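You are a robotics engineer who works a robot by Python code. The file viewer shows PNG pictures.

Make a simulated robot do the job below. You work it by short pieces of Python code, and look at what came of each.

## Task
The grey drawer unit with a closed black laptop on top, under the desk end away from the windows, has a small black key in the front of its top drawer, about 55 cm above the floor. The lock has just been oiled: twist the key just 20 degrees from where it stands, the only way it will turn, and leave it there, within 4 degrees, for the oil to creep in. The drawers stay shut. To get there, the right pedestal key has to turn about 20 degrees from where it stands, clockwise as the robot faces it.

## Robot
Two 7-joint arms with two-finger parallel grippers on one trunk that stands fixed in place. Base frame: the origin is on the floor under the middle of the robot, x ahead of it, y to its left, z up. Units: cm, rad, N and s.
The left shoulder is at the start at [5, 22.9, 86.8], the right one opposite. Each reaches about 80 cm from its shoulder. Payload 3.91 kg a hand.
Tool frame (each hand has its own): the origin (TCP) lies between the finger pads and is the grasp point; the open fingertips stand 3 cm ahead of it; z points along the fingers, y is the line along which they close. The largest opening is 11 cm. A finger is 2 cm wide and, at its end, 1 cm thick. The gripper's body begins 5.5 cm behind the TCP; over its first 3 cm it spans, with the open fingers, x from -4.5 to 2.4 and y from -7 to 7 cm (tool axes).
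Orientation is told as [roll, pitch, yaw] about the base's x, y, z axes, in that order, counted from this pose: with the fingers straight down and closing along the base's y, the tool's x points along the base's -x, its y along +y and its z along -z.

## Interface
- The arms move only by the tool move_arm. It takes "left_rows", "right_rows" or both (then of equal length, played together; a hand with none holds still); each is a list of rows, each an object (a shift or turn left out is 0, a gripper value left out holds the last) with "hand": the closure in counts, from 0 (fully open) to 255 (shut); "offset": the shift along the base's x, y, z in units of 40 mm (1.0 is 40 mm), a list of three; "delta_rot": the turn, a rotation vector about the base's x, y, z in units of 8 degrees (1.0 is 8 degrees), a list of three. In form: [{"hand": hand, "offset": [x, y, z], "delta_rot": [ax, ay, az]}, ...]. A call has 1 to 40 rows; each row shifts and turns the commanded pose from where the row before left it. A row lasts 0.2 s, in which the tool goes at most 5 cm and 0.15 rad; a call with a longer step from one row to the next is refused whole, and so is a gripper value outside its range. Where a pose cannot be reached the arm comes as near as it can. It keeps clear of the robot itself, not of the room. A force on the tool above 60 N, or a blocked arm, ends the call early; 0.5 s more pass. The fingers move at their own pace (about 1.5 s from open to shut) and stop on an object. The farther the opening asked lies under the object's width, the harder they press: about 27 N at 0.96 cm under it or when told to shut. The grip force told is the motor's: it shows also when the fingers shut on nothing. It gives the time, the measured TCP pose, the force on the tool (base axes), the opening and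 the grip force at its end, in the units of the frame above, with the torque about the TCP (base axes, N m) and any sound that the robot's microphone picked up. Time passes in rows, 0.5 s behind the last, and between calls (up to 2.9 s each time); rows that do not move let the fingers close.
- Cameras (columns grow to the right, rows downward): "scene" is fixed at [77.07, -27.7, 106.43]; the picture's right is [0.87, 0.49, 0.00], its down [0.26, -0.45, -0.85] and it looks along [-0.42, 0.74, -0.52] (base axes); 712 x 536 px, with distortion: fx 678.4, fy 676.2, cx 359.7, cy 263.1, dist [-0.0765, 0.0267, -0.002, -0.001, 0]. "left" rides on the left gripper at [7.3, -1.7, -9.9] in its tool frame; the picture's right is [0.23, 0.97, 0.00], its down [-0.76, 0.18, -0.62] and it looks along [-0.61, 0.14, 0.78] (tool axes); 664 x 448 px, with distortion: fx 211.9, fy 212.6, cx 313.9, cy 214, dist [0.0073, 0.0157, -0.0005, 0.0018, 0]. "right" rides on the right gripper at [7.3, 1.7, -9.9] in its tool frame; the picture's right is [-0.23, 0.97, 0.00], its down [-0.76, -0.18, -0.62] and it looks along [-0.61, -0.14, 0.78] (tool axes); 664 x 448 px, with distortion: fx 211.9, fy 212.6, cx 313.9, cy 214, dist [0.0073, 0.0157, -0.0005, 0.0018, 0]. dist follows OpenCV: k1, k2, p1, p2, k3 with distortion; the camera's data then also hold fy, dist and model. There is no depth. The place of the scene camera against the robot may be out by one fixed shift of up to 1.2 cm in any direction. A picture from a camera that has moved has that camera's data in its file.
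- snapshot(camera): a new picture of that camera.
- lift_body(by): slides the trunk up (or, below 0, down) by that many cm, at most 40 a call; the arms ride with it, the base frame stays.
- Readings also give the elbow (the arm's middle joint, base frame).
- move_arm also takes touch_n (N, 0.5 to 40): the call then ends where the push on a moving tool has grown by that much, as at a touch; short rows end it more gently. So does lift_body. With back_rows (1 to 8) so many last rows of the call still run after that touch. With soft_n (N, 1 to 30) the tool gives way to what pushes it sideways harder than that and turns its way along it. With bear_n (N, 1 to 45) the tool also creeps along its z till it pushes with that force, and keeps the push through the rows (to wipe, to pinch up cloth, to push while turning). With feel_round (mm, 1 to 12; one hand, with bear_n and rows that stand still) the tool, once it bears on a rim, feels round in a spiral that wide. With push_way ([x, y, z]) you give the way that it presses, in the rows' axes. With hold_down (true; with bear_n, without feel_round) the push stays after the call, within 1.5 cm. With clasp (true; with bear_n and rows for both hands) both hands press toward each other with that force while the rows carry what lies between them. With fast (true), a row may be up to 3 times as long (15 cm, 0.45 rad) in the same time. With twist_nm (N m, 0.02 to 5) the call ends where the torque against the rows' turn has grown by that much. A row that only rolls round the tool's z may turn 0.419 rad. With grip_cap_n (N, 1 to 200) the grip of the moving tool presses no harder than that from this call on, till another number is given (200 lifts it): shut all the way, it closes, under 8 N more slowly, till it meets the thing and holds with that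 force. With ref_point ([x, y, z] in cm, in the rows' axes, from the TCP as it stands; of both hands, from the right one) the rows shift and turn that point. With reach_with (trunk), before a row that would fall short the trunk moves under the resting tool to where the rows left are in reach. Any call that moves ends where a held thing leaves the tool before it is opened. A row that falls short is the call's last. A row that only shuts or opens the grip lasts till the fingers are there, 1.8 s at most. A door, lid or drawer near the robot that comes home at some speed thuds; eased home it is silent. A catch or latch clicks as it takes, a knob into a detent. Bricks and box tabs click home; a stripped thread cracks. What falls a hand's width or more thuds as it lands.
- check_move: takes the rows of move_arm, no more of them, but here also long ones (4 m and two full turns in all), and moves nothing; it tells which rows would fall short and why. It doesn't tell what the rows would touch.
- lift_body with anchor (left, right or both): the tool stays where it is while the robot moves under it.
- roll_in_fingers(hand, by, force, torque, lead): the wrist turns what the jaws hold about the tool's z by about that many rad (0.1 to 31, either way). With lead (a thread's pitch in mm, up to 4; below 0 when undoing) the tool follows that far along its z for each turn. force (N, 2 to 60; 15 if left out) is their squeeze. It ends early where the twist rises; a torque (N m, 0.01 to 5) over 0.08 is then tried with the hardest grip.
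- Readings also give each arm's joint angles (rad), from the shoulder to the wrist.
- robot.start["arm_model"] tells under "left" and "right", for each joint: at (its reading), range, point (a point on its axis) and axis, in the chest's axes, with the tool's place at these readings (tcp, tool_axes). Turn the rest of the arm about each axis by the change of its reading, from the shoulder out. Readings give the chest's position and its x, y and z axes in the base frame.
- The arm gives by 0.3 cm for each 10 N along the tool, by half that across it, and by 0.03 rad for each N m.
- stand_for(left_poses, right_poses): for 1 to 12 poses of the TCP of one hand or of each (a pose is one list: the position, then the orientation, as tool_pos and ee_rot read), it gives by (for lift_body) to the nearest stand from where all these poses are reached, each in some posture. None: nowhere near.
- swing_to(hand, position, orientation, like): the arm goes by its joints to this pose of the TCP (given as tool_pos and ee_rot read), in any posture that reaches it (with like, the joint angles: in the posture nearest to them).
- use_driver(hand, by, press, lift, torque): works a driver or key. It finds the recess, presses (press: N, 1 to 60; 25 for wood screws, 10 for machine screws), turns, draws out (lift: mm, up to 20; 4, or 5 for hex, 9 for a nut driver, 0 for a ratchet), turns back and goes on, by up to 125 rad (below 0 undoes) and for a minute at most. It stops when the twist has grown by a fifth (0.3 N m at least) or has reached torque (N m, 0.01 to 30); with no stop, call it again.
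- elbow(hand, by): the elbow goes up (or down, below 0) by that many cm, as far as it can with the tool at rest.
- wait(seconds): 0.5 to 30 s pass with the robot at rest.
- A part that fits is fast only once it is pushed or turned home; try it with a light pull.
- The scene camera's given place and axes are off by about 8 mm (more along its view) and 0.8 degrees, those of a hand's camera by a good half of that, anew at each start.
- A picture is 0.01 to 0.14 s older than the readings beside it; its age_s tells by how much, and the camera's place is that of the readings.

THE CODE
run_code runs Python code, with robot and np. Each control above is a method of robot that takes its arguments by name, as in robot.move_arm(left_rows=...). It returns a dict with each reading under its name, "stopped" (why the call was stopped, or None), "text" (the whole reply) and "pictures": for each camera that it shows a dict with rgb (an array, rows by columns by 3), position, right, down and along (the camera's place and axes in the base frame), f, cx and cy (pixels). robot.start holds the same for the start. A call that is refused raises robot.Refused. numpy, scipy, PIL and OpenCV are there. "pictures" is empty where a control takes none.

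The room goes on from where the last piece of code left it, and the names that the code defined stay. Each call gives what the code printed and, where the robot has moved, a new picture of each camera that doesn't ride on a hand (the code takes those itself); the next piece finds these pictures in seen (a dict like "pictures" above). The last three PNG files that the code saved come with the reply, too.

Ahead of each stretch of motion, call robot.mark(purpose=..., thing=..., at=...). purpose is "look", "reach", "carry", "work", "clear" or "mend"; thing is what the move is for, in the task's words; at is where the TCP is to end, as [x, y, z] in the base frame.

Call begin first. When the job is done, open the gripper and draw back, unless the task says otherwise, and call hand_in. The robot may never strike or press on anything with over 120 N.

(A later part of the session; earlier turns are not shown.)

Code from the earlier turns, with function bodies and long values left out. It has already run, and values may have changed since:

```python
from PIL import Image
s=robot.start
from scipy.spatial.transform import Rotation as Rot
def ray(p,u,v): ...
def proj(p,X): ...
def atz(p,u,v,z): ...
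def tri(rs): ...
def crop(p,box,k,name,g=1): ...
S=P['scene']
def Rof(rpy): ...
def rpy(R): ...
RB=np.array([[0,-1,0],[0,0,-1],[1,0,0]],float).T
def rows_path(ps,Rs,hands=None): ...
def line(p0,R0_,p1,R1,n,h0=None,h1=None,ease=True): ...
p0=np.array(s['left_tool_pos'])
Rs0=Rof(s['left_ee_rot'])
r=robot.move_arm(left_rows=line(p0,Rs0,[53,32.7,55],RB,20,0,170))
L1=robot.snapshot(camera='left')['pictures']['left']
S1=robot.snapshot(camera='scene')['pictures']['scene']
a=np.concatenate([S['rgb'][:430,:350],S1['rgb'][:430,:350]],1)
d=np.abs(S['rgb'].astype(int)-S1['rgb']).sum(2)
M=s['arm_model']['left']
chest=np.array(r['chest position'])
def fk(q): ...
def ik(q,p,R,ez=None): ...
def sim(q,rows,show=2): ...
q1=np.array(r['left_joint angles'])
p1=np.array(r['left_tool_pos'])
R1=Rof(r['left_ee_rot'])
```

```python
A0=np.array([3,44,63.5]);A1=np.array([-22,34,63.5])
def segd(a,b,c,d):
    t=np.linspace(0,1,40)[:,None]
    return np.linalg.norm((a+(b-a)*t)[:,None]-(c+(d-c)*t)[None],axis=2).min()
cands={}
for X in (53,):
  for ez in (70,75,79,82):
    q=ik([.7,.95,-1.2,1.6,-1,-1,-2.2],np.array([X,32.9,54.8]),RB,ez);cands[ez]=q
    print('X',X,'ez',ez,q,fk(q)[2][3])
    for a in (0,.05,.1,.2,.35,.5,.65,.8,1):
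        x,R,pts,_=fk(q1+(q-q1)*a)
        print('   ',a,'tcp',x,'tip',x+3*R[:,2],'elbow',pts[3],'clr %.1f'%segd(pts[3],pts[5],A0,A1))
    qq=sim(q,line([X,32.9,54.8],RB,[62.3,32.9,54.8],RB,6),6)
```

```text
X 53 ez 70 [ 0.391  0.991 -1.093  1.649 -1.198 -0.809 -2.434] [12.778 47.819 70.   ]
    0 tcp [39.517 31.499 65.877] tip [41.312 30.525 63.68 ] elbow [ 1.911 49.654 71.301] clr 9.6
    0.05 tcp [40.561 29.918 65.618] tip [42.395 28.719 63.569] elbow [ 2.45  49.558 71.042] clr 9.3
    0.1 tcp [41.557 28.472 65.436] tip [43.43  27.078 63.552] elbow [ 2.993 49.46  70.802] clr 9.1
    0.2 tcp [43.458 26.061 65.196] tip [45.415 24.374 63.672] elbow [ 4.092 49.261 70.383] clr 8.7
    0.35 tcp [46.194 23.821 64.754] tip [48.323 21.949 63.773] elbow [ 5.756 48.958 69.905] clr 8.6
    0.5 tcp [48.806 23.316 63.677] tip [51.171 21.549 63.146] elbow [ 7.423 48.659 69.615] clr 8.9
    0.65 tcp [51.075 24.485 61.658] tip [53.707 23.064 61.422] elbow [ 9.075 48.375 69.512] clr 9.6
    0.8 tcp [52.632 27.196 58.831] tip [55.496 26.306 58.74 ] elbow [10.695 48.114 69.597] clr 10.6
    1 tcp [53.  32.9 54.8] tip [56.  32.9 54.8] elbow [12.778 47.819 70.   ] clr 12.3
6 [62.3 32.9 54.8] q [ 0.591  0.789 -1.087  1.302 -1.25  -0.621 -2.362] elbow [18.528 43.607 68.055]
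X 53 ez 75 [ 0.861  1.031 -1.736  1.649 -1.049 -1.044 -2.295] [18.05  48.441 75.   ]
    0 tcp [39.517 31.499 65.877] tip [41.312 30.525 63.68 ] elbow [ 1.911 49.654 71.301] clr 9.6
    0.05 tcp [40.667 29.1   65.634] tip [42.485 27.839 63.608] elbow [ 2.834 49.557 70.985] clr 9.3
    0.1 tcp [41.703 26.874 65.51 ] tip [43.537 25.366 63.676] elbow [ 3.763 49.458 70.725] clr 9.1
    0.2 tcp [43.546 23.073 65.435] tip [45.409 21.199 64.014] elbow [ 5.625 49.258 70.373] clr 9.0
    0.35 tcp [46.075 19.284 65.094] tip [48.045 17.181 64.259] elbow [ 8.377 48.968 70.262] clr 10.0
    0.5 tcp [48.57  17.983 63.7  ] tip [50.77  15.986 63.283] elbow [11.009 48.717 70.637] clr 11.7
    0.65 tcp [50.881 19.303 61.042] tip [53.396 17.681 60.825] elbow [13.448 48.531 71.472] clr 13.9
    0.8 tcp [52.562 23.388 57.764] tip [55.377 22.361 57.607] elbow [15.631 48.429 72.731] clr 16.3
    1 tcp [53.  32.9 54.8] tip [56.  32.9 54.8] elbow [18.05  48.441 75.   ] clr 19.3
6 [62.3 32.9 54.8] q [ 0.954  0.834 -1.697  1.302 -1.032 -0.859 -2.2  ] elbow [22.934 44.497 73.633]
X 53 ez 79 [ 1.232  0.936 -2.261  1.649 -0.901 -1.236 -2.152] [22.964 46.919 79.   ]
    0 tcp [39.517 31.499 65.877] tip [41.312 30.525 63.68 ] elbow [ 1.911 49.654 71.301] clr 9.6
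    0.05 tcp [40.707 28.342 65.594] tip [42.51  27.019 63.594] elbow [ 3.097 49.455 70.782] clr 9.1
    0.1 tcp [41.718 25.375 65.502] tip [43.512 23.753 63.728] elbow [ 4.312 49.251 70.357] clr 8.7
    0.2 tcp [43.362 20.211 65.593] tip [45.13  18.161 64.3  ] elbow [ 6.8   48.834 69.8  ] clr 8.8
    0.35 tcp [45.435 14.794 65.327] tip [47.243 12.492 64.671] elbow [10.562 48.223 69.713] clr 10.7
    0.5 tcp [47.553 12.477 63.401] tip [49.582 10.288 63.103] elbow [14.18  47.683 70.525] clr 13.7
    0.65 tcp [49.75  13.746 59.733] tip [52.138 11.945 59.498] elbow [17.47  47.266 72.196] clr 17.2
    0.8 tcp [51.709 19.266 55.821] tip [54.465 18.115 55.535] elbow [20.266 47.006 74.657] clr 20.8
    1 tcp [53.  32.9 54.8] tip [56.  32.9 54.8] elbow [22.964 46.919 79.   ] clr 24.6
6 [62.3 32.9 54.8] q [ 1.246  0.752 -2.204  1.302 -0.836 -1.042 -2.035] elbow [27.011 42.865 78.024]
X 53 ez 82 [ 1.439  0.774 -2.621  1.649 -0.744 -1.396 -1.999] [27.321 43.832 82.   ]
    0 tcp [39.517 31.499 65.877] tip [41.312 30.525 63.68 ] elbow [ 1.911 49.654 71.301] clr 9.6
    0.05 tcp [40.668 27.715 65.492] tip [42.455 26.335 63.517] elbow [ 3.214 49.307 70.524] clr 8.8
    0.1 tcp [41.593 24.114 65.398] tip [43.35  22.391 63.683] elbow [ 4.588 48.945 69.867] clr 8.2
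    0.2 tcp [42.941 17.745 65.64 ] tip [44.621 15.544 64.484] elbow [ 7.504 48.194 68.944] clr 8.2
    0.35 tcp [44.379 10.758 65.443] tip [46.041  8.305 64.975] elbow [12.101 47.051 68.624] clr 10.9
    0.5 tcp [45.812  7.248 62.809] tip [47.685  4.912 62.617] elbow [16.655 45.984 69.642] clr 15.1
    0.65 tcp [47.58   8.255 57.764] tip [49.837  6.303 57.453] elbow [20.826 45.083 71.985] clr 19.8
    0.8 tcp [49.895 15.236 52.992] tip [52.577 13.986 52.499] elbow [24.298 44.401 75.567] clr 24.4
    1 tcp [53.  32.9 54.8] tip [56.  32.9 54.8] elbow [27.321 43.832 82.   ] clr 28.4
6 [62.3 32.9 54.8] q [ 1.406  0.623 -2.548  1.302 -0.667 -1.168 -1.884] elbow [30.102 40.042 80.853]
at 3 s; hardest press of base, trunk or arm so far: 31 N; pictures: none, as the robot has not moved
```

```python
def hand_pts(x,R):
    loc=[[a,b,3] for a in(-1,1) for b in(-4.5,4.5)]+[[a,b,c] for a in(-5.5,3) for b in(-7,7) for c in(-5.5,-9)]+[[10,-1.7,-10],[10,-1.7,-13],[7,-1.7,-8]]
    return x+np.array(loc)@R.T
def boxd(P,lo,hi): return np.linalg.norm(np.maximum(np.maximum(np.array(lo)-P,P-np.array(hi)),0),axis=1).min()
def rep(qa,qb):
    for a in np.linspace(0,1,9):
        x,R,pts,_=fk(qa+(qb-qa)*a);H=hand_pts(x,R)
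        print('   %.2f'%a,'tcp',x.round(1),'elbow',pts[3].round(1),'arm %.1f'%segd(pts[3],pts[5],A0,A1),'desk %.1f'%boxd(H,[56,21,68],[130,200,73]),'rhand %.1f'%boxd(H,[31,-1,70],[47,14,96]))
for dz in (6,9):
    qa=ik(q1,p1,R1,71.5+dz)
    for ez in (72,75):
        qb=ik(cands[75],np.array([54,32.9,54.8]),RB,ez);print(dz,ez,qa,qb);rep(qa,qb)
```

```text
6 72 [-0.489  1.237  0.378  2.304 -1.947  0.925 -1.984] [ 0.603  1.009 -1.361  1.617 -1.131 -0.894 -2.372]
   0.00 tcp [39.6 31.5 65.9] elbow [ 2.1 52.4 77.5] arm 15.9 desk 12.5 rhand 12.4
   0.12 tcp [41.7 28.9 65. ] elbow [ 3.1 52.  76. ] arm 14.4 desk 10.4 rhand 10.8
   0.25 tcp [44.  27.  64.3] elbow [ 4.3 51.5 74.7] arm 13.2 desk 8.2 rhand 9.3
   0.38 tcp [46.4 25.9 63.5] elbow [ 5.8 51.  73.5] arm 12.3 desk 5.9 rhand 9.1
   0.50 tcp [48.6 25.7 62.4] elbow [ 7.5 50.4 72.6] arm 11.9 desk 4.1 rhand 9.4
   0.62 tcp [50.6 26.4 60.7] elbow [ 9.3 49.8 71.9] arm 12.0 desk 3.7 rhand 9.8
   0.75 tcp [52.3 27.7 58.6] elbow [11.3 49.2 71.6] arm 12.8 desk 5.1 rhand 11.2
   0.88 tcp [53.4 29.9 56.5] elbow [13.4 48.6 71.6] arm 14.0 desk 7.1 rhand 13.4
   1.00 tcp [54.  32.9 54.8] elbow [15.5 48.1 72. ] arm 15.7 desk 8.7 rhand 16.2
6 75 [-0.489  1.237  0.378  2.304 -1.947  0.925 -1.984] [ 0.887  1.011 -1.75   1.617 -1.038 -1.031 -2.284]
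   0.00 tcp [39.6 31.5 65.9] elbow [ 2.1 52.4 77.5] arm 15.9 desk 12.5 rhand 12.4
   0.12 tcp [41.7 27.9 64.8] elbow [ 3.4 51.9 75.9] arm 14.3 desk 10.5 rhand 9.9
   0.25 tcp [44.  25.2 64.2] elbow [ 5.1 51.4 74.5] arm 13.2 desk 8.3 rhand 7.8
   0.38 tcp [46.3 23.5 63.3] elbow [ 7.1 50.9 73.4] arm 12.6 desk 6.0 rhand 7.2
   0.50 tcp [48.5 22.9 61.9] elbow [ 9.3 50.3 72.8] arm 12.8 desk 4.3 rhand 7.4
   0.62 tcp [50.5 23.4 59.9] elbow [11.6 49.7 72.6] arm 13.8 desk 4.4 rhand 8.0
   0.75 tcp [52.1 25.2 57.7] elbow [14.1 49.1 72.9] arm 15.4 desk 6.0 rhand 9.9
   0.88 tcp [53.3 28.3 55.7] elbow [16.4 48.6 73.7] arm 17.5 desk 7.9 rhand 12.8
   1.00 tcp [54.  32.9 54.8] elbow [18.7 48.1 75. ] arm 19.9 desk 8.7 rhand 16.2
9 72 [-0.641  1.332  0.474  2.304 -1.936  0.825 -1.934] [ 0.603  1.009 -1.361  1.617 -1.131 -0.894 -2.372]
   0.00 tcp [39.6 31.5 65.9] elbow [ 2.5 53.2 80.5] arm 18.5 desk 12.5 rhand 12.4
   0.12 tcp [41.5 29.9 64.9] elbow [ 2.8 52.8 78.7] arm 16.7 desk 10.6 rhand 11.8
   0.25 tcp [43.7 28.8 64.1] elbow [ 3.6 52.3 76.9] arm 15.0 desk 8.4 rhand 11.2
   0.38 tcp [45.9 28.2 63.2] elbow [ 4.9 51.7 75.2] arm 13.6 desk 6.3 rhand 11.4
   0.50 tcp [48.1 28.2 61.9] elbow [ 6.5 51.1 73.8] arm 12.6 desk 4.6 rhand 11.1
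   0.62 tcp [50.1 28.6 60.2] elbow [ 8.4 50.4 72.7] arm 12.3 desk 4.3 rhand 11.3
   0.75 tcp [51.8 29.5 58.2] elbow [10.6 49.6 72. ] arm 12.7 desk 5.6 rhand 12.3
   0.88 tcp [53.1 30.9 56.3] elbow [13.  48.8 71.8] arm 13.9 desk 7.3 rhand 13.9
   1.00 tcp [54.  32.9 54.8] elbow [15.5 48.1 72. ] arm 15.7 desk 8.7 rhand 16.2
9 75 [-0.641  1.332  0.474  2.304 -1.936  0.825 -1.934] [ 0.887  1.011 -1.75   1.617 -1.038 -1.031 -2.284]
   0.00 tcp [39.6 31.5 65.9] elbow [ 2.5 53.2 80.5] arm 18.5 desk 12.5 rhand 12.4
   0.12 tcp [41.5 29.1 64.7] elbow [ 3.1 52.8 78.5] arm 16.6 desk 10.6 rhand 11.2
   0.25 tcp [43.6 27.3 63.8] elbow [ 4.3 52.2 76.7] arm 14.9 desk 8.5 rhand 9.9
   0.38 tcp [45.9 26.1 62.8] elbow [ 6.  51.6 75.1] arm 13.7 desk 6.4 rhand 9.8
   0.50 tcp [48.1 25.6 61.3] elbow [ 8.1 51.  73.9] arm 13.2 desk 4.9 rhand 9.3
   0.62 tcp [50.1 25.9 59.4] elbow [10.6 50.2 73.2] arm 13.7 desk 5.2 rhand 9.6
   0.75 tcp [51.7 27.  57.2] elbow [13.2 49.5 73.1] arm 15.1 desk 6.5 rhand 11.0
   0.88 tcp [53.  29.3 55.5] elbow [16.  48.8 73.7] arm 17.2 desk 8.1 rhand 13.3
   1.00 tcp [54.  32.9 54.8] elbow [18.7 48.1 75. ] arm 19.9 desk 8.7 rhand 16.2
at 3 s; hardest press of base, trunk or arm so far: 31 N; pictures: none, as the robot has not moved
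```

```python
robot.mark(purpose='mend',thing='left elbow up, clear of the chair armrest',at=list(p1))
r=robot.elbow(hand='left',by=10)
print(r['text'])
qa=np.array(r['left_joint angles'])
qb=ik(cands[75],np.array([54,32.7,54.8]),RB,77);print(qb);rep(qa,qb)
```

```text
t: 4.6
left_tool_pos: [39.58, 31.5, 65.92]
left_ee_rot: [-0.682, -0.341, 0.681]
left_force: [0.4, -0.5, -0.2]
left_torque: [0.01, -0.02, 0.02]
left_grip_width: 6.93
left_gripper_force: 0.2
left_joint angles: [-0.723, 1.363, 0.532, 2.306, -1.934, 0.787, -1.915]
left_elbow: [2.6, 53.49, 81.92]
right_tool_pos: [41.18, 6.16, 73.32]
right_ee_rot: [0.0, -0.001, 0.001]
right_force: [-0.8, -0.1, 0.3]
right_torque: [-0.02, 0.03, 0.01]
right_grip_width: 10.98
right_gripper_force: 0.1
right_joint angles: [1.621, 0.075, -1.456, 1.534, -1.525, 1.689, -1.677]
right_elbow: [36.0, -23.54, 88.63]
trunk travel left (down, up): [-8.8, 41.5]
chest position: [-0.1, -0.04, 86.74]
chest axes: [[1.0, 0.0, 0.0], [0.0, 1.0, 0.0001], [0.0, -0.0001, 1.0]]
hardest press of base, trunk or arm so far: 31 N
stops so far: 1
[ 1.077  0.974 -2.017  1.619 -0.963 -1.129 -2.22 ]
   0.00 tcp [39.5 31.4 65.8] elbow [ 2.6 53.4 81.5] arm 19.3 desk 12.6 rhand 12.3
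   0.12 tcp [41.2 29.  64.4] elbow [ 3.1 53.  79.2] arm 17.0 desk 10.9 rhand 11.2
   0.25 tcp [43.3 27.  63.4] elbow [ 4.2 52.4 77. ] arm 15.0 desk 8.8 rhand 9.9
   0.38 tcp [45.5 25.5 62.2] elbow [ 6.2 51.7 75.1] arm 13.7 desk 6.8 rhand 9.3
   0.50 tcp [47.7 24.5 60.5] elbow [ 8.7 50.9 73.8] arm 13.3 desk 5.7 rhand 8.5
   0.62 tcp [49.6 24.4 58.3] elbow [11.7 50.  73.2] arm 14.3 desk 6.3 rhand 8.8
   0.75 tcp [51.2 25.4 56.1] elbow [14.9 49.1 73.5] arm 16.4 desk 7.8 rhand 10.4
   0.88 tcp [52.7 28.  54.5] elbow [18.2 48.3 74.8] arm 19.3 desk 9.1 rhand 13.0
   1.00 tcp [54.  32.7 54.8] elbow [21.1 47.5 77. ] arm 22.6 desk 8.7 rhand 16.1
at 5 s; hardest press of base, trunk or arm so far: 31 N; pictures: scene
```

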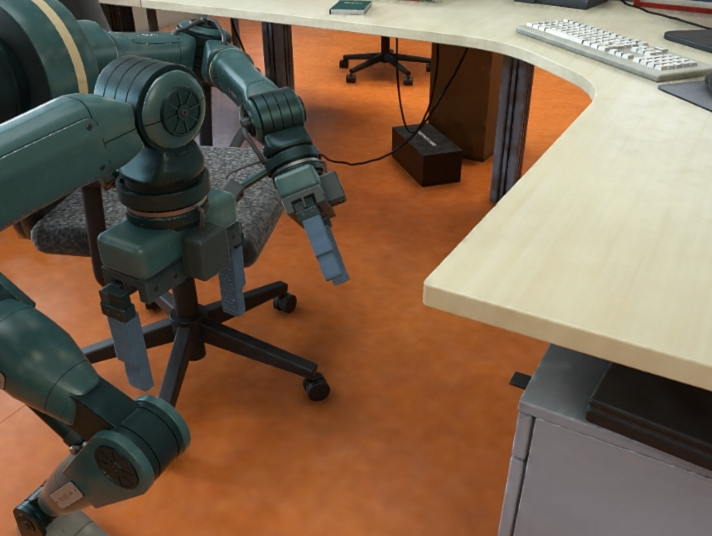

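```python
robot.mark(purpose='reach',thing='small black key in the top drawer',at=[54,32.7,54.8])
r=robot.swing_to(hand='left',position=[54,32.7,54.8],orientation=list(rpy(RB)),like=list(qb))
print(r['text'])
L2=robot.snapshot(camera='left')['pictures']['left']
Image.fromarray(L2['rgb']).resize((1328,896),Image.BICUBIC).save('l2.png')
print(proj(L2,[[63.1,33.8,55],[63.1,31.5,55],[66,32.7,55]]))
```

```text
t: 9.3
left_tool_pos: [54.01, 32.54, 54.88]
left_ee_rot: [-1.571, 0.003, 1.571]
left_force: [-0.5, 0.0, -0.5]
left_torque: [0.02, 0.01, 0.03]
left_grip_width: 6.93
left_gripper_force: 0.0
left_joint angles: [1.037, 0.986, -1.958, 1.627, -0.974, -1.11, -2.241]
left_elbow: [20.58, 47.41, 76.51]
right_tool_pos: [41.17, 6.16, 73.29]
right_ee_rot: [0.0, -0.001, 0.001]
right_force: [0.6, -0.1, -0.5]
right_torque: [0.02, 0.0, -0.01]
right_grip_width: 10.98
right_gripper_force: 0.0
right_joint angles: [1.621, 0.075, -1.456, 1.534, -1.524, 1.691, -1.677]
right_elbow: [36.07, -23.07, 88.5]
trunk travel left (down, up): [-8.8, 41.5]
chest position: [0.04, 0.03, 86.7]
chest axes: [[1.0, 0.0, 0.0], [0.0, 1.0, 0.0], [0.0, 0.0, 1.0]]
hardest press of base, trunk or arm so far: 31 N
stops so far: 1
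[[308.562 158.892]
 [314.15  134.85 ]
 [311.371 136.911]]
at 9 s; hardest press of base, trunk or arm so far: 31 N; pictures: scene, l2.png
```

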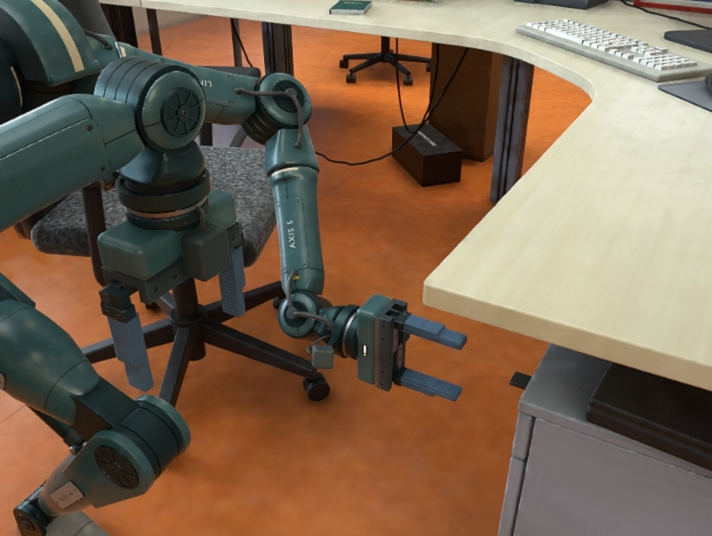

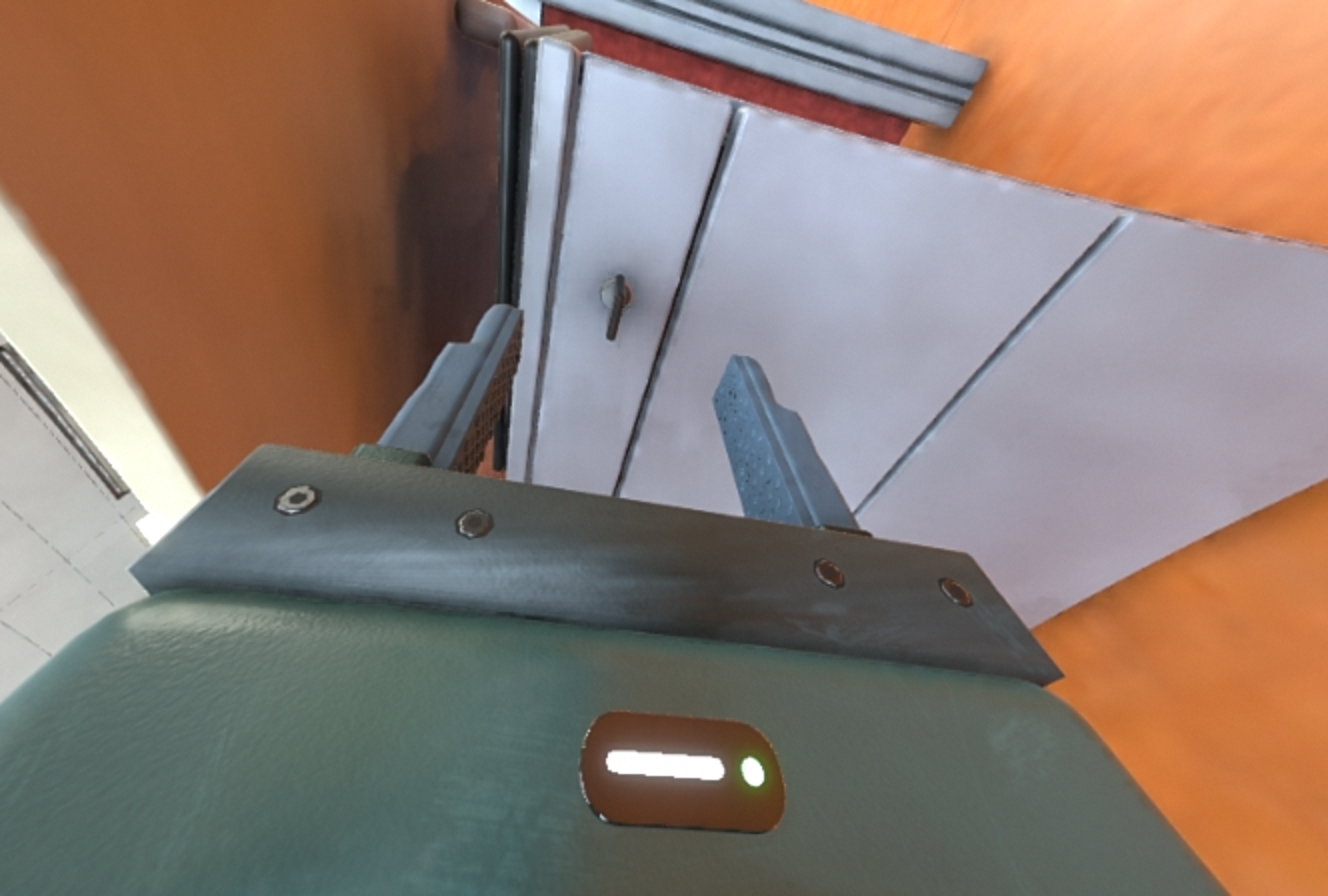

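```python
def avg(c,n=6):
    ps=[robot.snapshot(camera=c)['pictures'][c] for _ in range(n)]
    p=dict(ps[-1]);p['rgb']=np.mean([x['rgb'] for x in ps],0).round().astype(np.uint8);return p
L2=avg('left');S2=avg('scene');r2=r
crop(L2,(280,125,340,185),16,'c1.png',.8)
crop(S2,(420,315,550,415),10,'c2.png',.8)
crop(L2,(220,135,420,275),6,'c3.png',.8)
print({k:v for k,v in L2.items() if k!='rgb'})
```

```text
{'position': array([44.13, 25.39, 56.5 ]), 'right': array([-0.002, -0.229, -0.974]), 'down': array([-0.626,  0.76 , -0.177]), 'along': array([ 0.78 ,  0.609, -0.145]), 'f': 211.9, 'cx': 313.9, 'cy': 214.0, 'fy': 212.6, 'dist': array([ 0.007,  0.016, -0.001,  0.002,  0.   ]), 'model': 'radial', 'age_s': 0.031}
at 9 s; hardest press of base, trunk or arm so far: 31 N; pictures: c1.png, c2.png, c3.png
```

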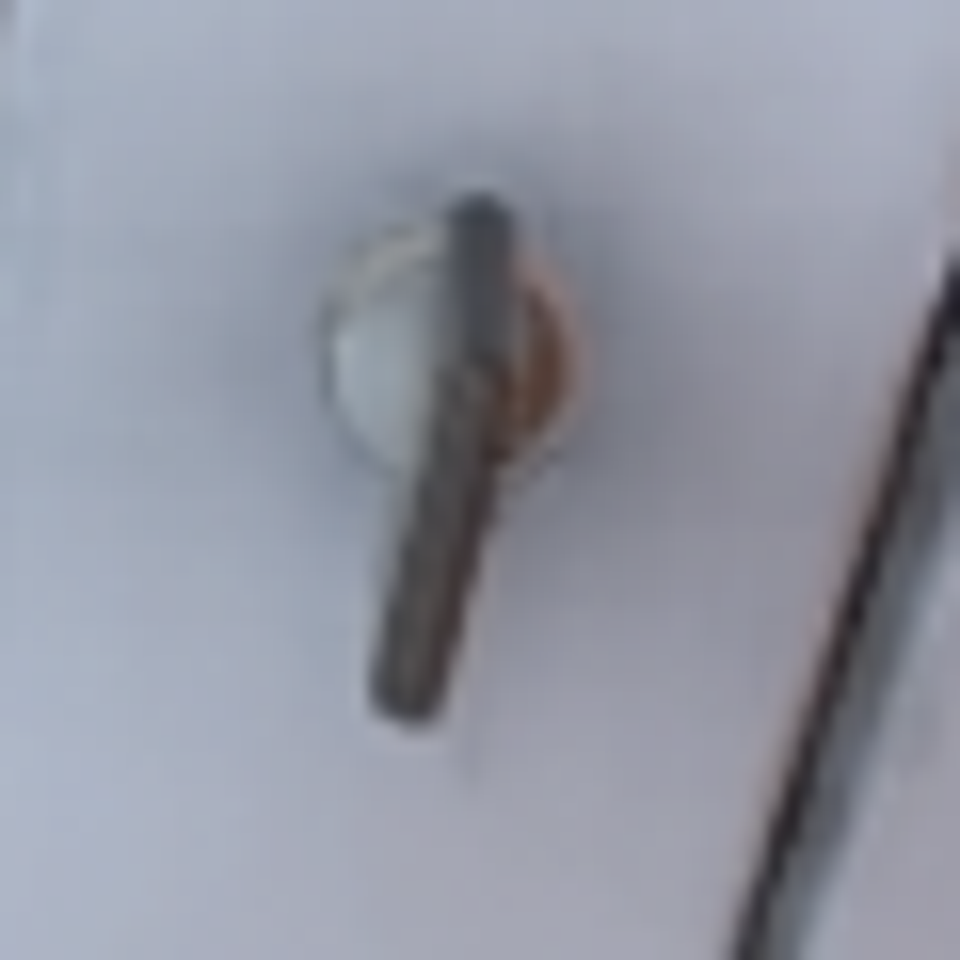

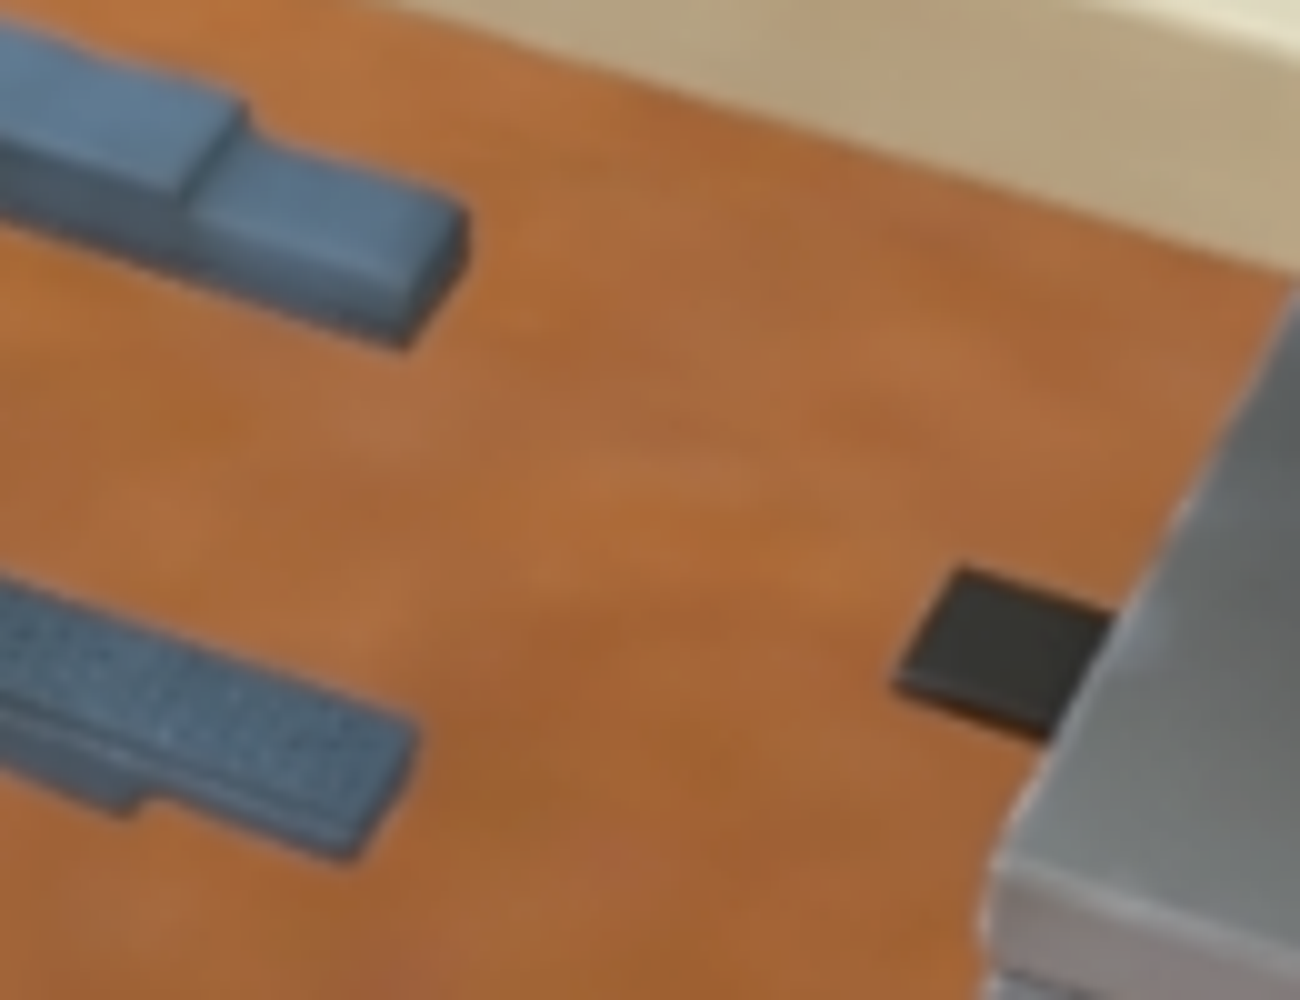

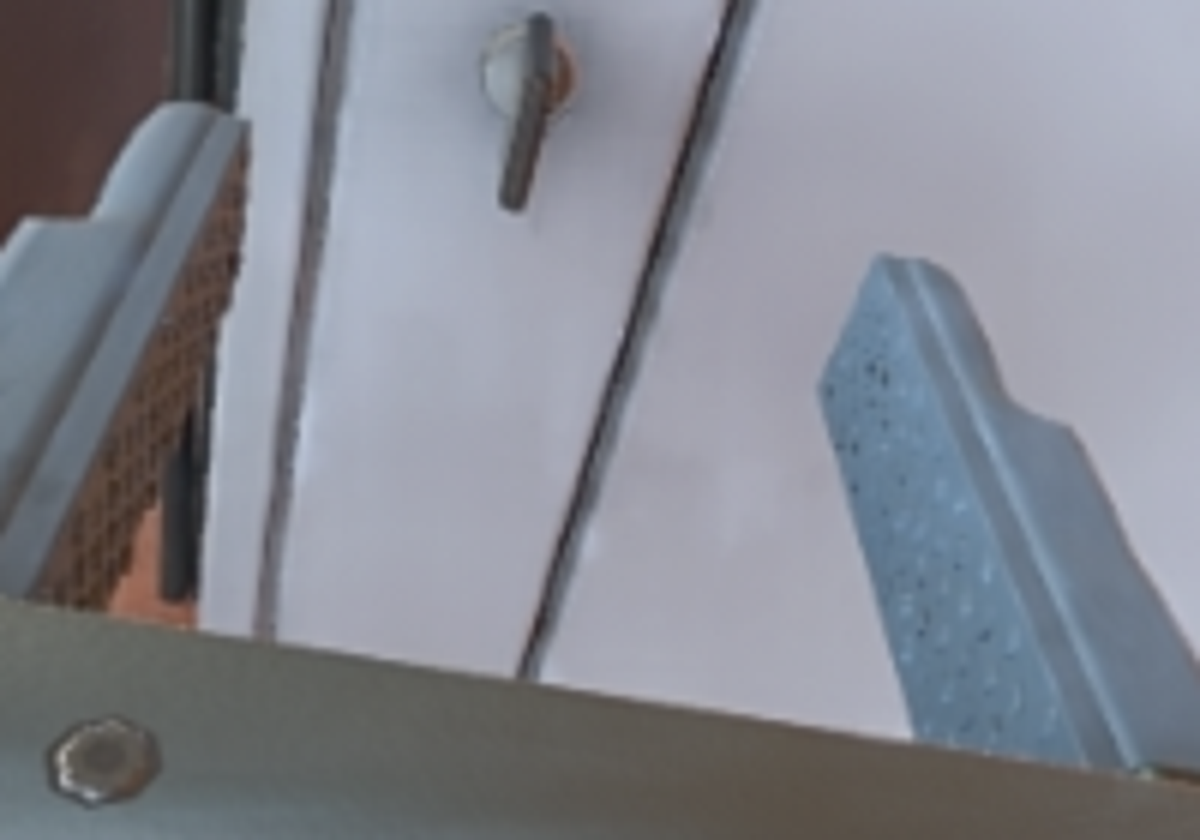

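```python
def px(o,k,u,v): return (o[0]+u/k-.5,o[1]+v/k-.5)
sc=lambda u,v:px((420,315),10,u,v); h3=lambda u,v:px((220,135),6,u,v); h1=lambda u,v:px((280,125),16,u,v); l1=lambda u,v:px((260,170),14,u,v)
tp=np.array(r2['left_tool_pos']);w=6.93/2
F=[(sc(405,350),h3(247,121),[3,-1,w]),(sc(470,258),h3(238,268),[3,1,w]),(sc(358,822),h3(879,256),[3,-1,-w]),(sc(422,728),h3(819,388),[3,1,-w])]
for a,b,c in F:
    X,e=tri([ray(S2,*a),ray(L2,*b)]);print(X,np.round(e,2),'err',X-tp-c,'| scene res',np.array(a)-proj(S2,tp+c)[0],'hand res',np.array(b)-proj(L2,tp+c)[0])
Kc=[(sc(893,682),h1(470,372),l1(478,366)),(sc(960,574),h1(405,722),l1(580,495))]
for a,b,c in Kc:
    print('key S+L2',tri([ray(S2,*a),ray(L2,*b)]),'\n    L1+L2',tri([ray(L1,*c),ray(L2,*b)]))
print('inner corner',tri([ray(L1,*l1(390,412)),ray(L2,*h1(480,195))]))
print('lock',tri([ray(L1,*l1(430,480)),ray(L2,*h1(450,375))]))
for n,a,b in (('gap1',(552,317),(738,106)),('gap2',(671,237),(1127,216))):
    print(n,tri([ray(L1,*px((0,0),2,*a)),ray(L2,*px((0,0),2,*b))]))
```

```text
[56.923 31.194 58.158] [0.41 0.41] err [-0.087 -0.346 -0.187] | scene res [-1.727  6.252] hand res [-2.574 -0.892]
[56.964 33.03  58.181] [0.35 0.35] err [-0.046 -0.51  -0.164] | scene res [-1.735  6.27 ] hand res [-1.691 -3.172]
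[57.101 31.222 51.011] [0.46 0.46] err [ 0.091 -0.318 -0.404] | scene res [-1.726  8.008] hand res [ 0.745 -0.389]
[57.108 33.109 51.046] [0.45 0.45] err [ 0.098 -0.431 -0.369] | scene res [-1.642  8.206] hand res [ 0.935 -1.773]
key S+L2 (array([62.878, 32.331, 54.871]), [np.float64(0.4650652774252063), np.float64(0.4650652774252143)]) 
    L1+L2 (array([62.172, 32.389, 55.261]), [np.float64(0.011535546407530408), np.float64(0.011535546407523094)])
key S+L2 (array([62.91 , 34.564, 54.807]), [np.float64(0.43576006421976893), np.float64(0.43576006421976693)]) 
    L1+L2 (array([62.138, 34.473, 55.199]), [np.float64(0.012904821633193666), np.float64(0.012904821633213376)])
inner corner (array([65.128, 32.422, 55.248]), [np.float64(0.005776610669065076), np.float64(0.005776610669068085)])
lock (array([65.332, 33.561, 55.228]), [np.float64(0.09883965996288407), np.float64(0.09883965996289647)])
gap1 (array([65.134, 25.111, 52.136]), [np.float64(0.04624369095782513), np.float64(0.046243690957819834)])
gap2 (array([64.674, 25.195, 34.439]), [np.float64(0.08850484711367827), np.float64(0.08850484711366627)])
at 9 s; hardest press of base, trunk or arm so far: 31 N; pictures: none, as the robot has not moved
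```

```python
robot.mark(purpose='reach',thing='small black key in the top drawer',at=[58.4,33.7,55.15])
pc=np.array(r['left_tool_pos']);Rc=Rof(r['left_ee_rot'])
r=robot.move_arm(left_rows=line(pc,Rc,[58.4,33.7,55.15],RB,5,110,212))
print(r['text'])
L3=avg('left');S3=avg('scene');r3=r
crop(L3,(270,140,350,210),14,'c1.png',.8)
crop(S3,(470,340,550,410),14,'c2.png',.8)
Image.fromarray(L3['rgb']).resize((1328,896),Image.BICUBIC).save('l3.png')
```

```text
t: 10.7
left_tool_pos: [58.34, 33.79, 55.16]
left_ee_rot: [-1.572, 0.002, 1.571]
left_force: [0.2, 0.0, 0.9]
left_torque: [0.0, 0.0, 0.01]
left_grip_width: 1.82
left_gripper_force: 0.1
left_joint angles: [1.063, 0.923, -1.923, 1.468, -0.97, -1.005, -2.178]
left_elbow: [22.21, 46.45, 76.26]
right_tool_pos: [41.18, 6.16, 73.29]
right_ee_rot: [0.0, -0.001, 0.001]
right_force: [0.9, 0.8, -0.6]
right_torque: [0.01, -0.01, 0.0]
right_grip_width: 10.98
right_gripper_force: 0.0
right_joint angles: [1.621, 0.075, -1.456, 1.534, -1.524, 1.691, -1.677]
right_elbow: [36.07, -23.07, 88.5]
left joints allow a turn about the tool's z of: [0.873, -5.411]
trunk travel left (down, up): [-8.8, 41.5]
chest position: [0.04, 0.03, 86.7]
chest axes: [[1.0, 0.0, 0.0], [0.0, 1.0, 0.0], [0.0, 0.0, 1.0]]
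hardest press of base, trunk or arm so far: 31 N
stops so far: 1
at 11 s; hardest press of base, trunk or arm so far: 31 N; pictures: scene, c1.png, c2.png, l3.png
```

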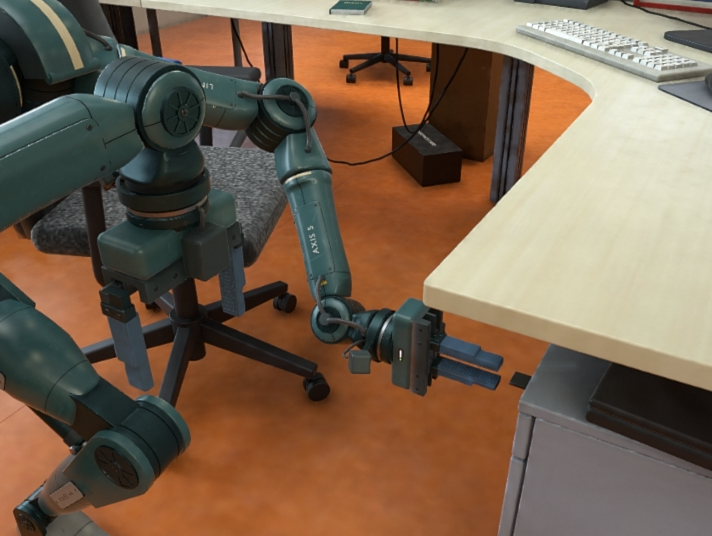

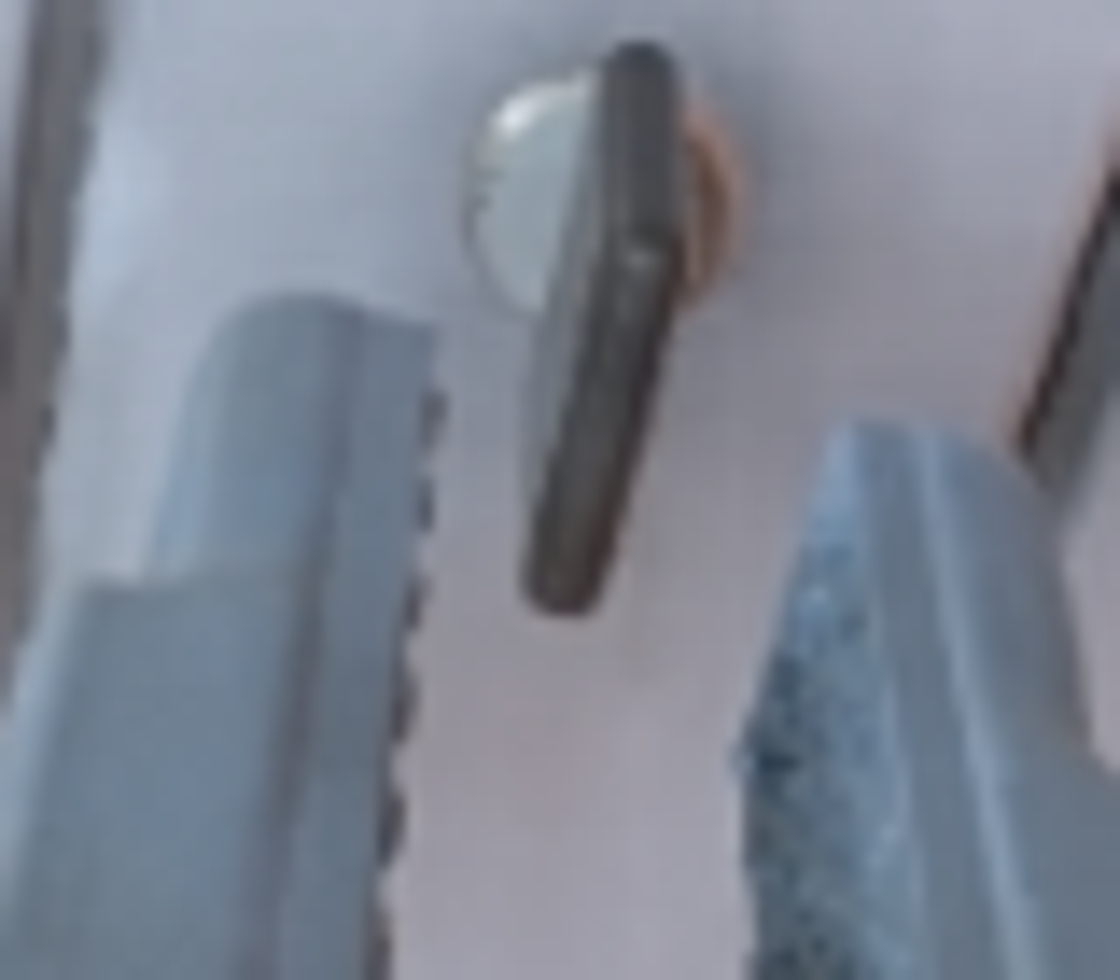

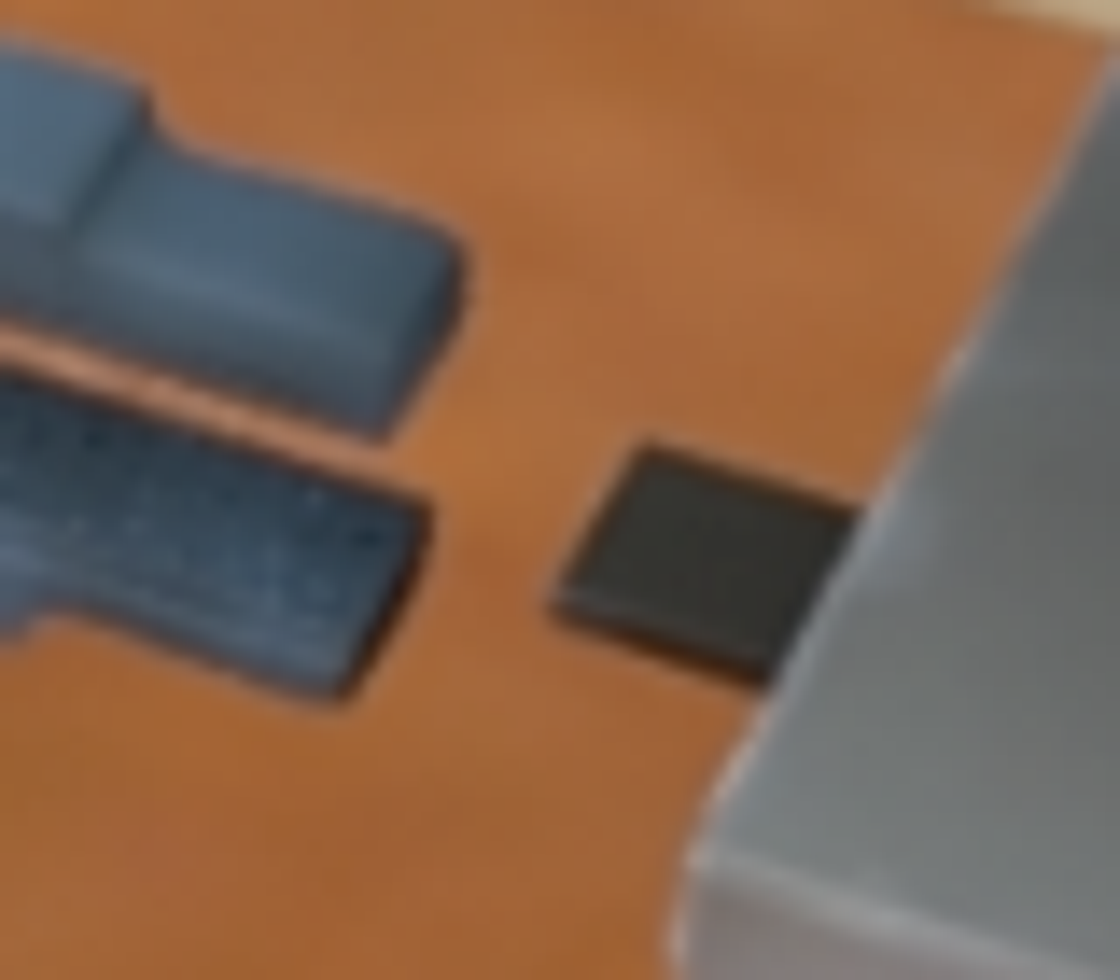

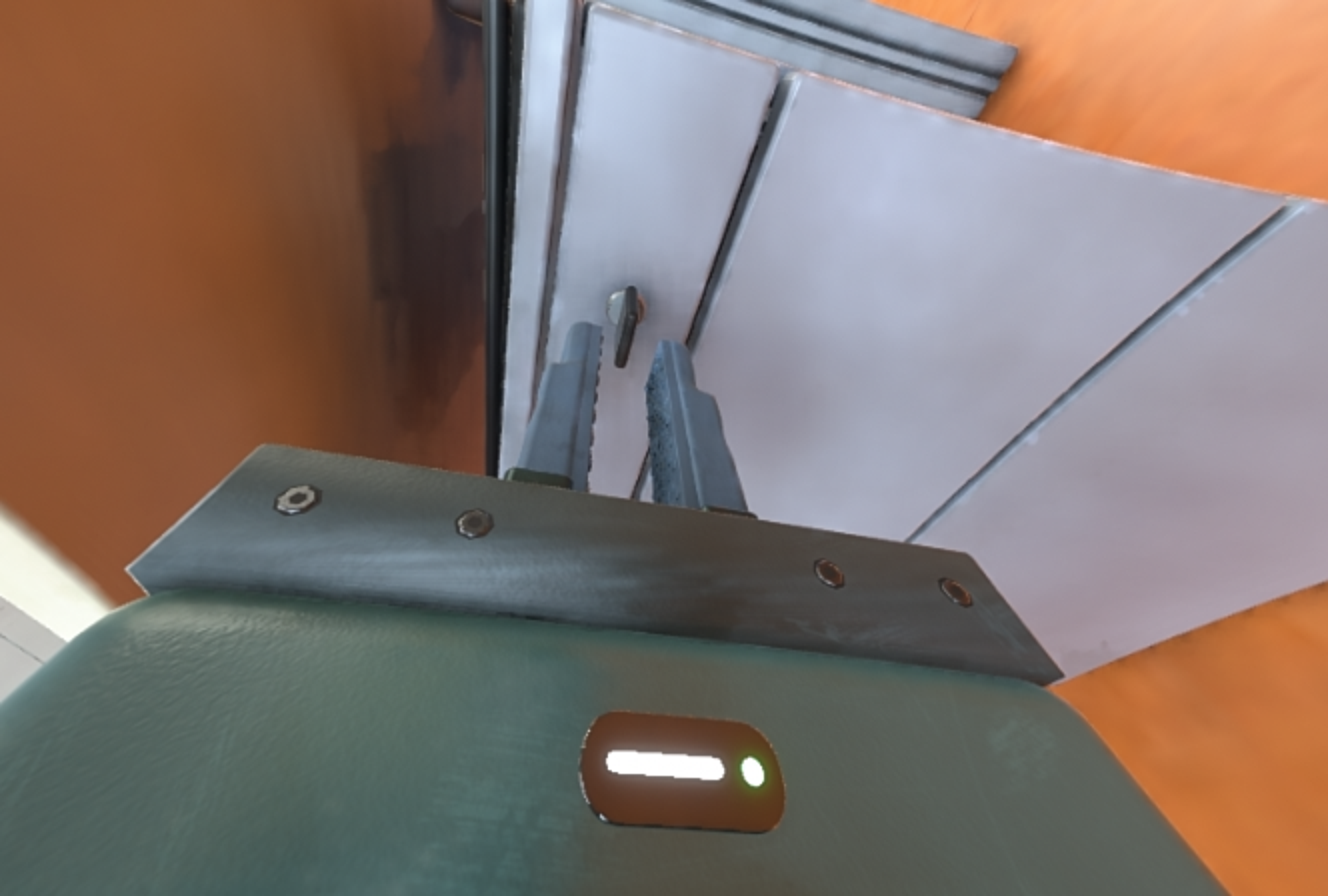

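```python
from scipy.optimize import least_squares
s3=lambda u,v:px((470,340),14,u,v); g3=lambda u,v:px((270,140),14,u,v)
def adj(p,d):
    A=np.array([p['right'],p['down'],p['along']]).T
    A2=A@Rot.from_rotvec(d[3:]).as_matrix()
    q=dict(p);q['position']=np.array(p['position'])+A@d[:3];q['right'],q['down'],q['along']=A2.T;return q
def fin(rr,sy,sz,hw,ln,dw): return np.array(rr['left_tool_pos'])+Rof(rr['left_ee_rot'])@np.array([-sy*hw,-sz*(rr['left_grip_width']/2+dw),ln])
FO=[('s',S2,r2,-1,1,sc(405,350)),('s',S2,r2,1,1,sc(470,258)),('s',S2,r2,-1,-1,sc(358,822)),('s',S2,r2,1,-1,sc(422,728)),
('l',L2,r2,-1,1,h3(247,121)),('l',L2,r2,-1,-1,h3(879,256)),('l',L2,r2,1,-1,h3(819,388)),
('s',S3,r3,-1,1,s3(382,442)),('s',S3,r3,1,1,s3(465,312)),('s',S3,r3,-1,-1,s3(352,635)),('s',S3,r3,1,-1,s3(432,503)),
('l',L3,r3,-1,1,g3(438,327)),('l',L3,r3,-1,-1,g3(845,420)),('l',L3,r3,1,-1,g3(738,760))]
KO=[('s',S3,-1,0,s3(548,608)),('s',S3,1,0,s3(642,450)),('l',L3,-1,0,g3(641,258)),('l',L3,1,0,g3(558,615)),('l',L3,-1,1,g3(640,40)),
('l',L2,-1,0,h1(470,372)),('l',L2,1,0,h1(405,722)),('l',L2,-1,1,h1(480,195)),('l',L1,-1,0,l1(478,366)),('l',L1,1,0,l1(580,495)),('l',L1,-1,1,l1(390,412))]
def keypt(k,sy,inn): return k[:3]+np.array([inn*k[5],sy*k[4]*np.cos(k[3]),sy*k[4]*np.sin(k[3])])
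def res(x):
    d={'s':x[:6],'l':x[6:12]};k=x[12:18];o=[]
    for c,p,rr,sy,sz,uv in FO: o+=list((proj(adj(p,d[c]),fin(rr,sy,sz,*x[18:21]))[0]-uv)/.5)
    for c,p,sy,inn,uv in KO: o+=list((proj(adj(p,d[c]),keypt(k,sy,inn))[0]-uv)/.5)
    o+=list(x[:3]/.9)+list(x[3:6]/.012)+list(x[6:9]/.35)+list(x[9:12]/.007)+[(x[18]-1)/.1,(x[19]-3)/.1,x[20]/.05]
    return np.array(o)
x0=np.r_[np.zeros(12),62.6,33.7,55.15,0,1.1,2.8,1,3,0]
f=least_squares(res,x0);X=f.x;sd=np.sqrt(np.diag(np.linalg.inv(f.jac.T@f.jac)))
print(X[:12]);print('key',X[12:18],sd[12:18],np.degrees(X[15]));print(X[18:]);print(f.fun.round(1))
```

```text
[ 0.432 -0.163 -0.314  0.008 -0.005 -0.009 -0.019  0.001 -0.09  -0.011
  0.003 -0.001]
key [62.838 33.946 55.095 -0.02   1.104  2.949] [0.088 0.036 0.025 0.016 0.021 0.11 ] -1.1475262163678224
[0.984 2.94  0.105]
[-0.3  0.7 -0.2  1.1 -1.  -0.2 -1.1 -0.1  0.8 -1.7  0.2 -1.7 -0.   0.1
  0.5  0.1  0.3  0.1  0.9 -0.7  1.  -0.7 -1.3  1.9 -0.4  1.3  0.1  0.2
  0.4 -1.1 -0.6  0.7  0.4 -0.5  0.2  0.   0.   0.2  0.3  0.4 -0.5 -0.2
 -0.1 -0.4 -0.1  0.2  0.4  1.1 -0.  -0.4  0.5 -0.2 -0.3  0.7 -0.4 -0.8
 -0.1  0.  -0.3 -1.5  0.5 -0.1 -0.2 -0.6  2.1]
at 11 s; hardest press of base, trunk or arm so far: 31 N; pictures: none, as the robot has not moved
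```

```python
robot.mark(purpose='reach',thing='small black key in the top drawer',at=[61.9,33.93,55.1])
r=robot.move_arm(left_rows=line([58.4,33.7,55.15],RB,[61.9,33.9,55.1],RB,6),touch_n=6)
print(r['text'])
if not r['stopped'] and abs(r['left_tool_pos'][2]-55.1)<.15:
    r=robot.move_arm(left_rows=[{'hand':255},{},{}])
    print(r['text'])
L4=avg('left');S4=avg('scene');r4=r
crop(L4,(270,140,360,230),11,'c1.png',.8)
crop(S4,(470,340,550,410),14,'c2.png',.8)
```

```text
t: 12.6
left_tool_pos: [61.87, 34.04, 55.01]
left_ee_rot: [-1.572, 0.003, 1.571]
left_force: [-0.1, 0.9, 0.0]
left_torque: [-0.04, 0.01, 0.03]
left_grip_width: 1.82
left_gripper_force: 0.0
left_joint angles: [1.075, 0.846, -1.901, 1.319, -0.974, -0.93, -2.126]
left_elbow: [23.96, 44.65, 75.7]
right_tool_pos: [41.18, 6.16, 73.3]
right_ee_rot: [0.0, -0.001, 0.001]
right_force: [-0.1, 0.1, 0.8]
right_torque: [0.01, 0.0, -0.01]
right_grip_width: 10.98
right_gripper_force: 0.1
right_joint angles: [1.621, 0.075, -1.456, 1.534, -1.524, 1.691, -1.677]
right_elbow: [36.07, -23.07, 88.5]
left joints allow a turn about the tool's z of: [1.047, -5.411]
trunk travel left (down, up): [-8.8, 41.5]
chest position: [0.04, 0.03, 86.7]
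chest axes: [[1.0, 0.0, 0.0], [0.0, 1.0, 0.0], [0.0, 0.0, 1.0]]
hardest press of base, trunk or arm so far: 31 N
stops so far: 1
t: 13.8
left_tool_pos: [61.87, 34.05, 55.03]
left_ee_rot: [-1.573, 0.0, 1.574]
left_force: [0.7, 0.3, 0.9]
left_mean force: [-0.09, 0.01, 0.45]
left_torque: [0.02, 0.0, -0.02]
left_grip_width: 0.51
left_gripper_force: 27.7
left_joint angles: [1.075, 0.846, -1.901, 1.321, -0.974, -0.93, -2.126]
left_elbow: [23.96, 44.65, 75.7]
right_tool_pos: [41.18, 6.16, 73.3]
right_ee_rot: [0.0, -0.001, 0.001]
right_force: [-0.2, 0.1, 0.7]
right_mean force: [-0.1, -0.08, -0.14]
right_torque: [0.03, 0.0, 0.01]
right_grip_width: 10.98
right_gripper_force: 0.0
right_joint angles: [1.621, 0.075, -1.456, 1.534, -1.524, 1.691, -1.677]
right_elbow: [36.07, -23.07, 88.5]
left joints allow a turn about the tool's z of: [1.047, -5.411]
trunk travel left (down, up): [-8.8, 41.5]
chest position: [0.04, 0.03, 86.7]
chest axes: [[1.0, 0.0, 0.0001], [0.0, 1.0, 0.0], [-0.0001, 0.0, 1.0]]
hardest press of base, trunk or arm so far: 31 N
stops so far: 1
at 14 s; hardest press of base, trunk or arm so far: 31 N; pictures: scene, c1.png, c2.png
```

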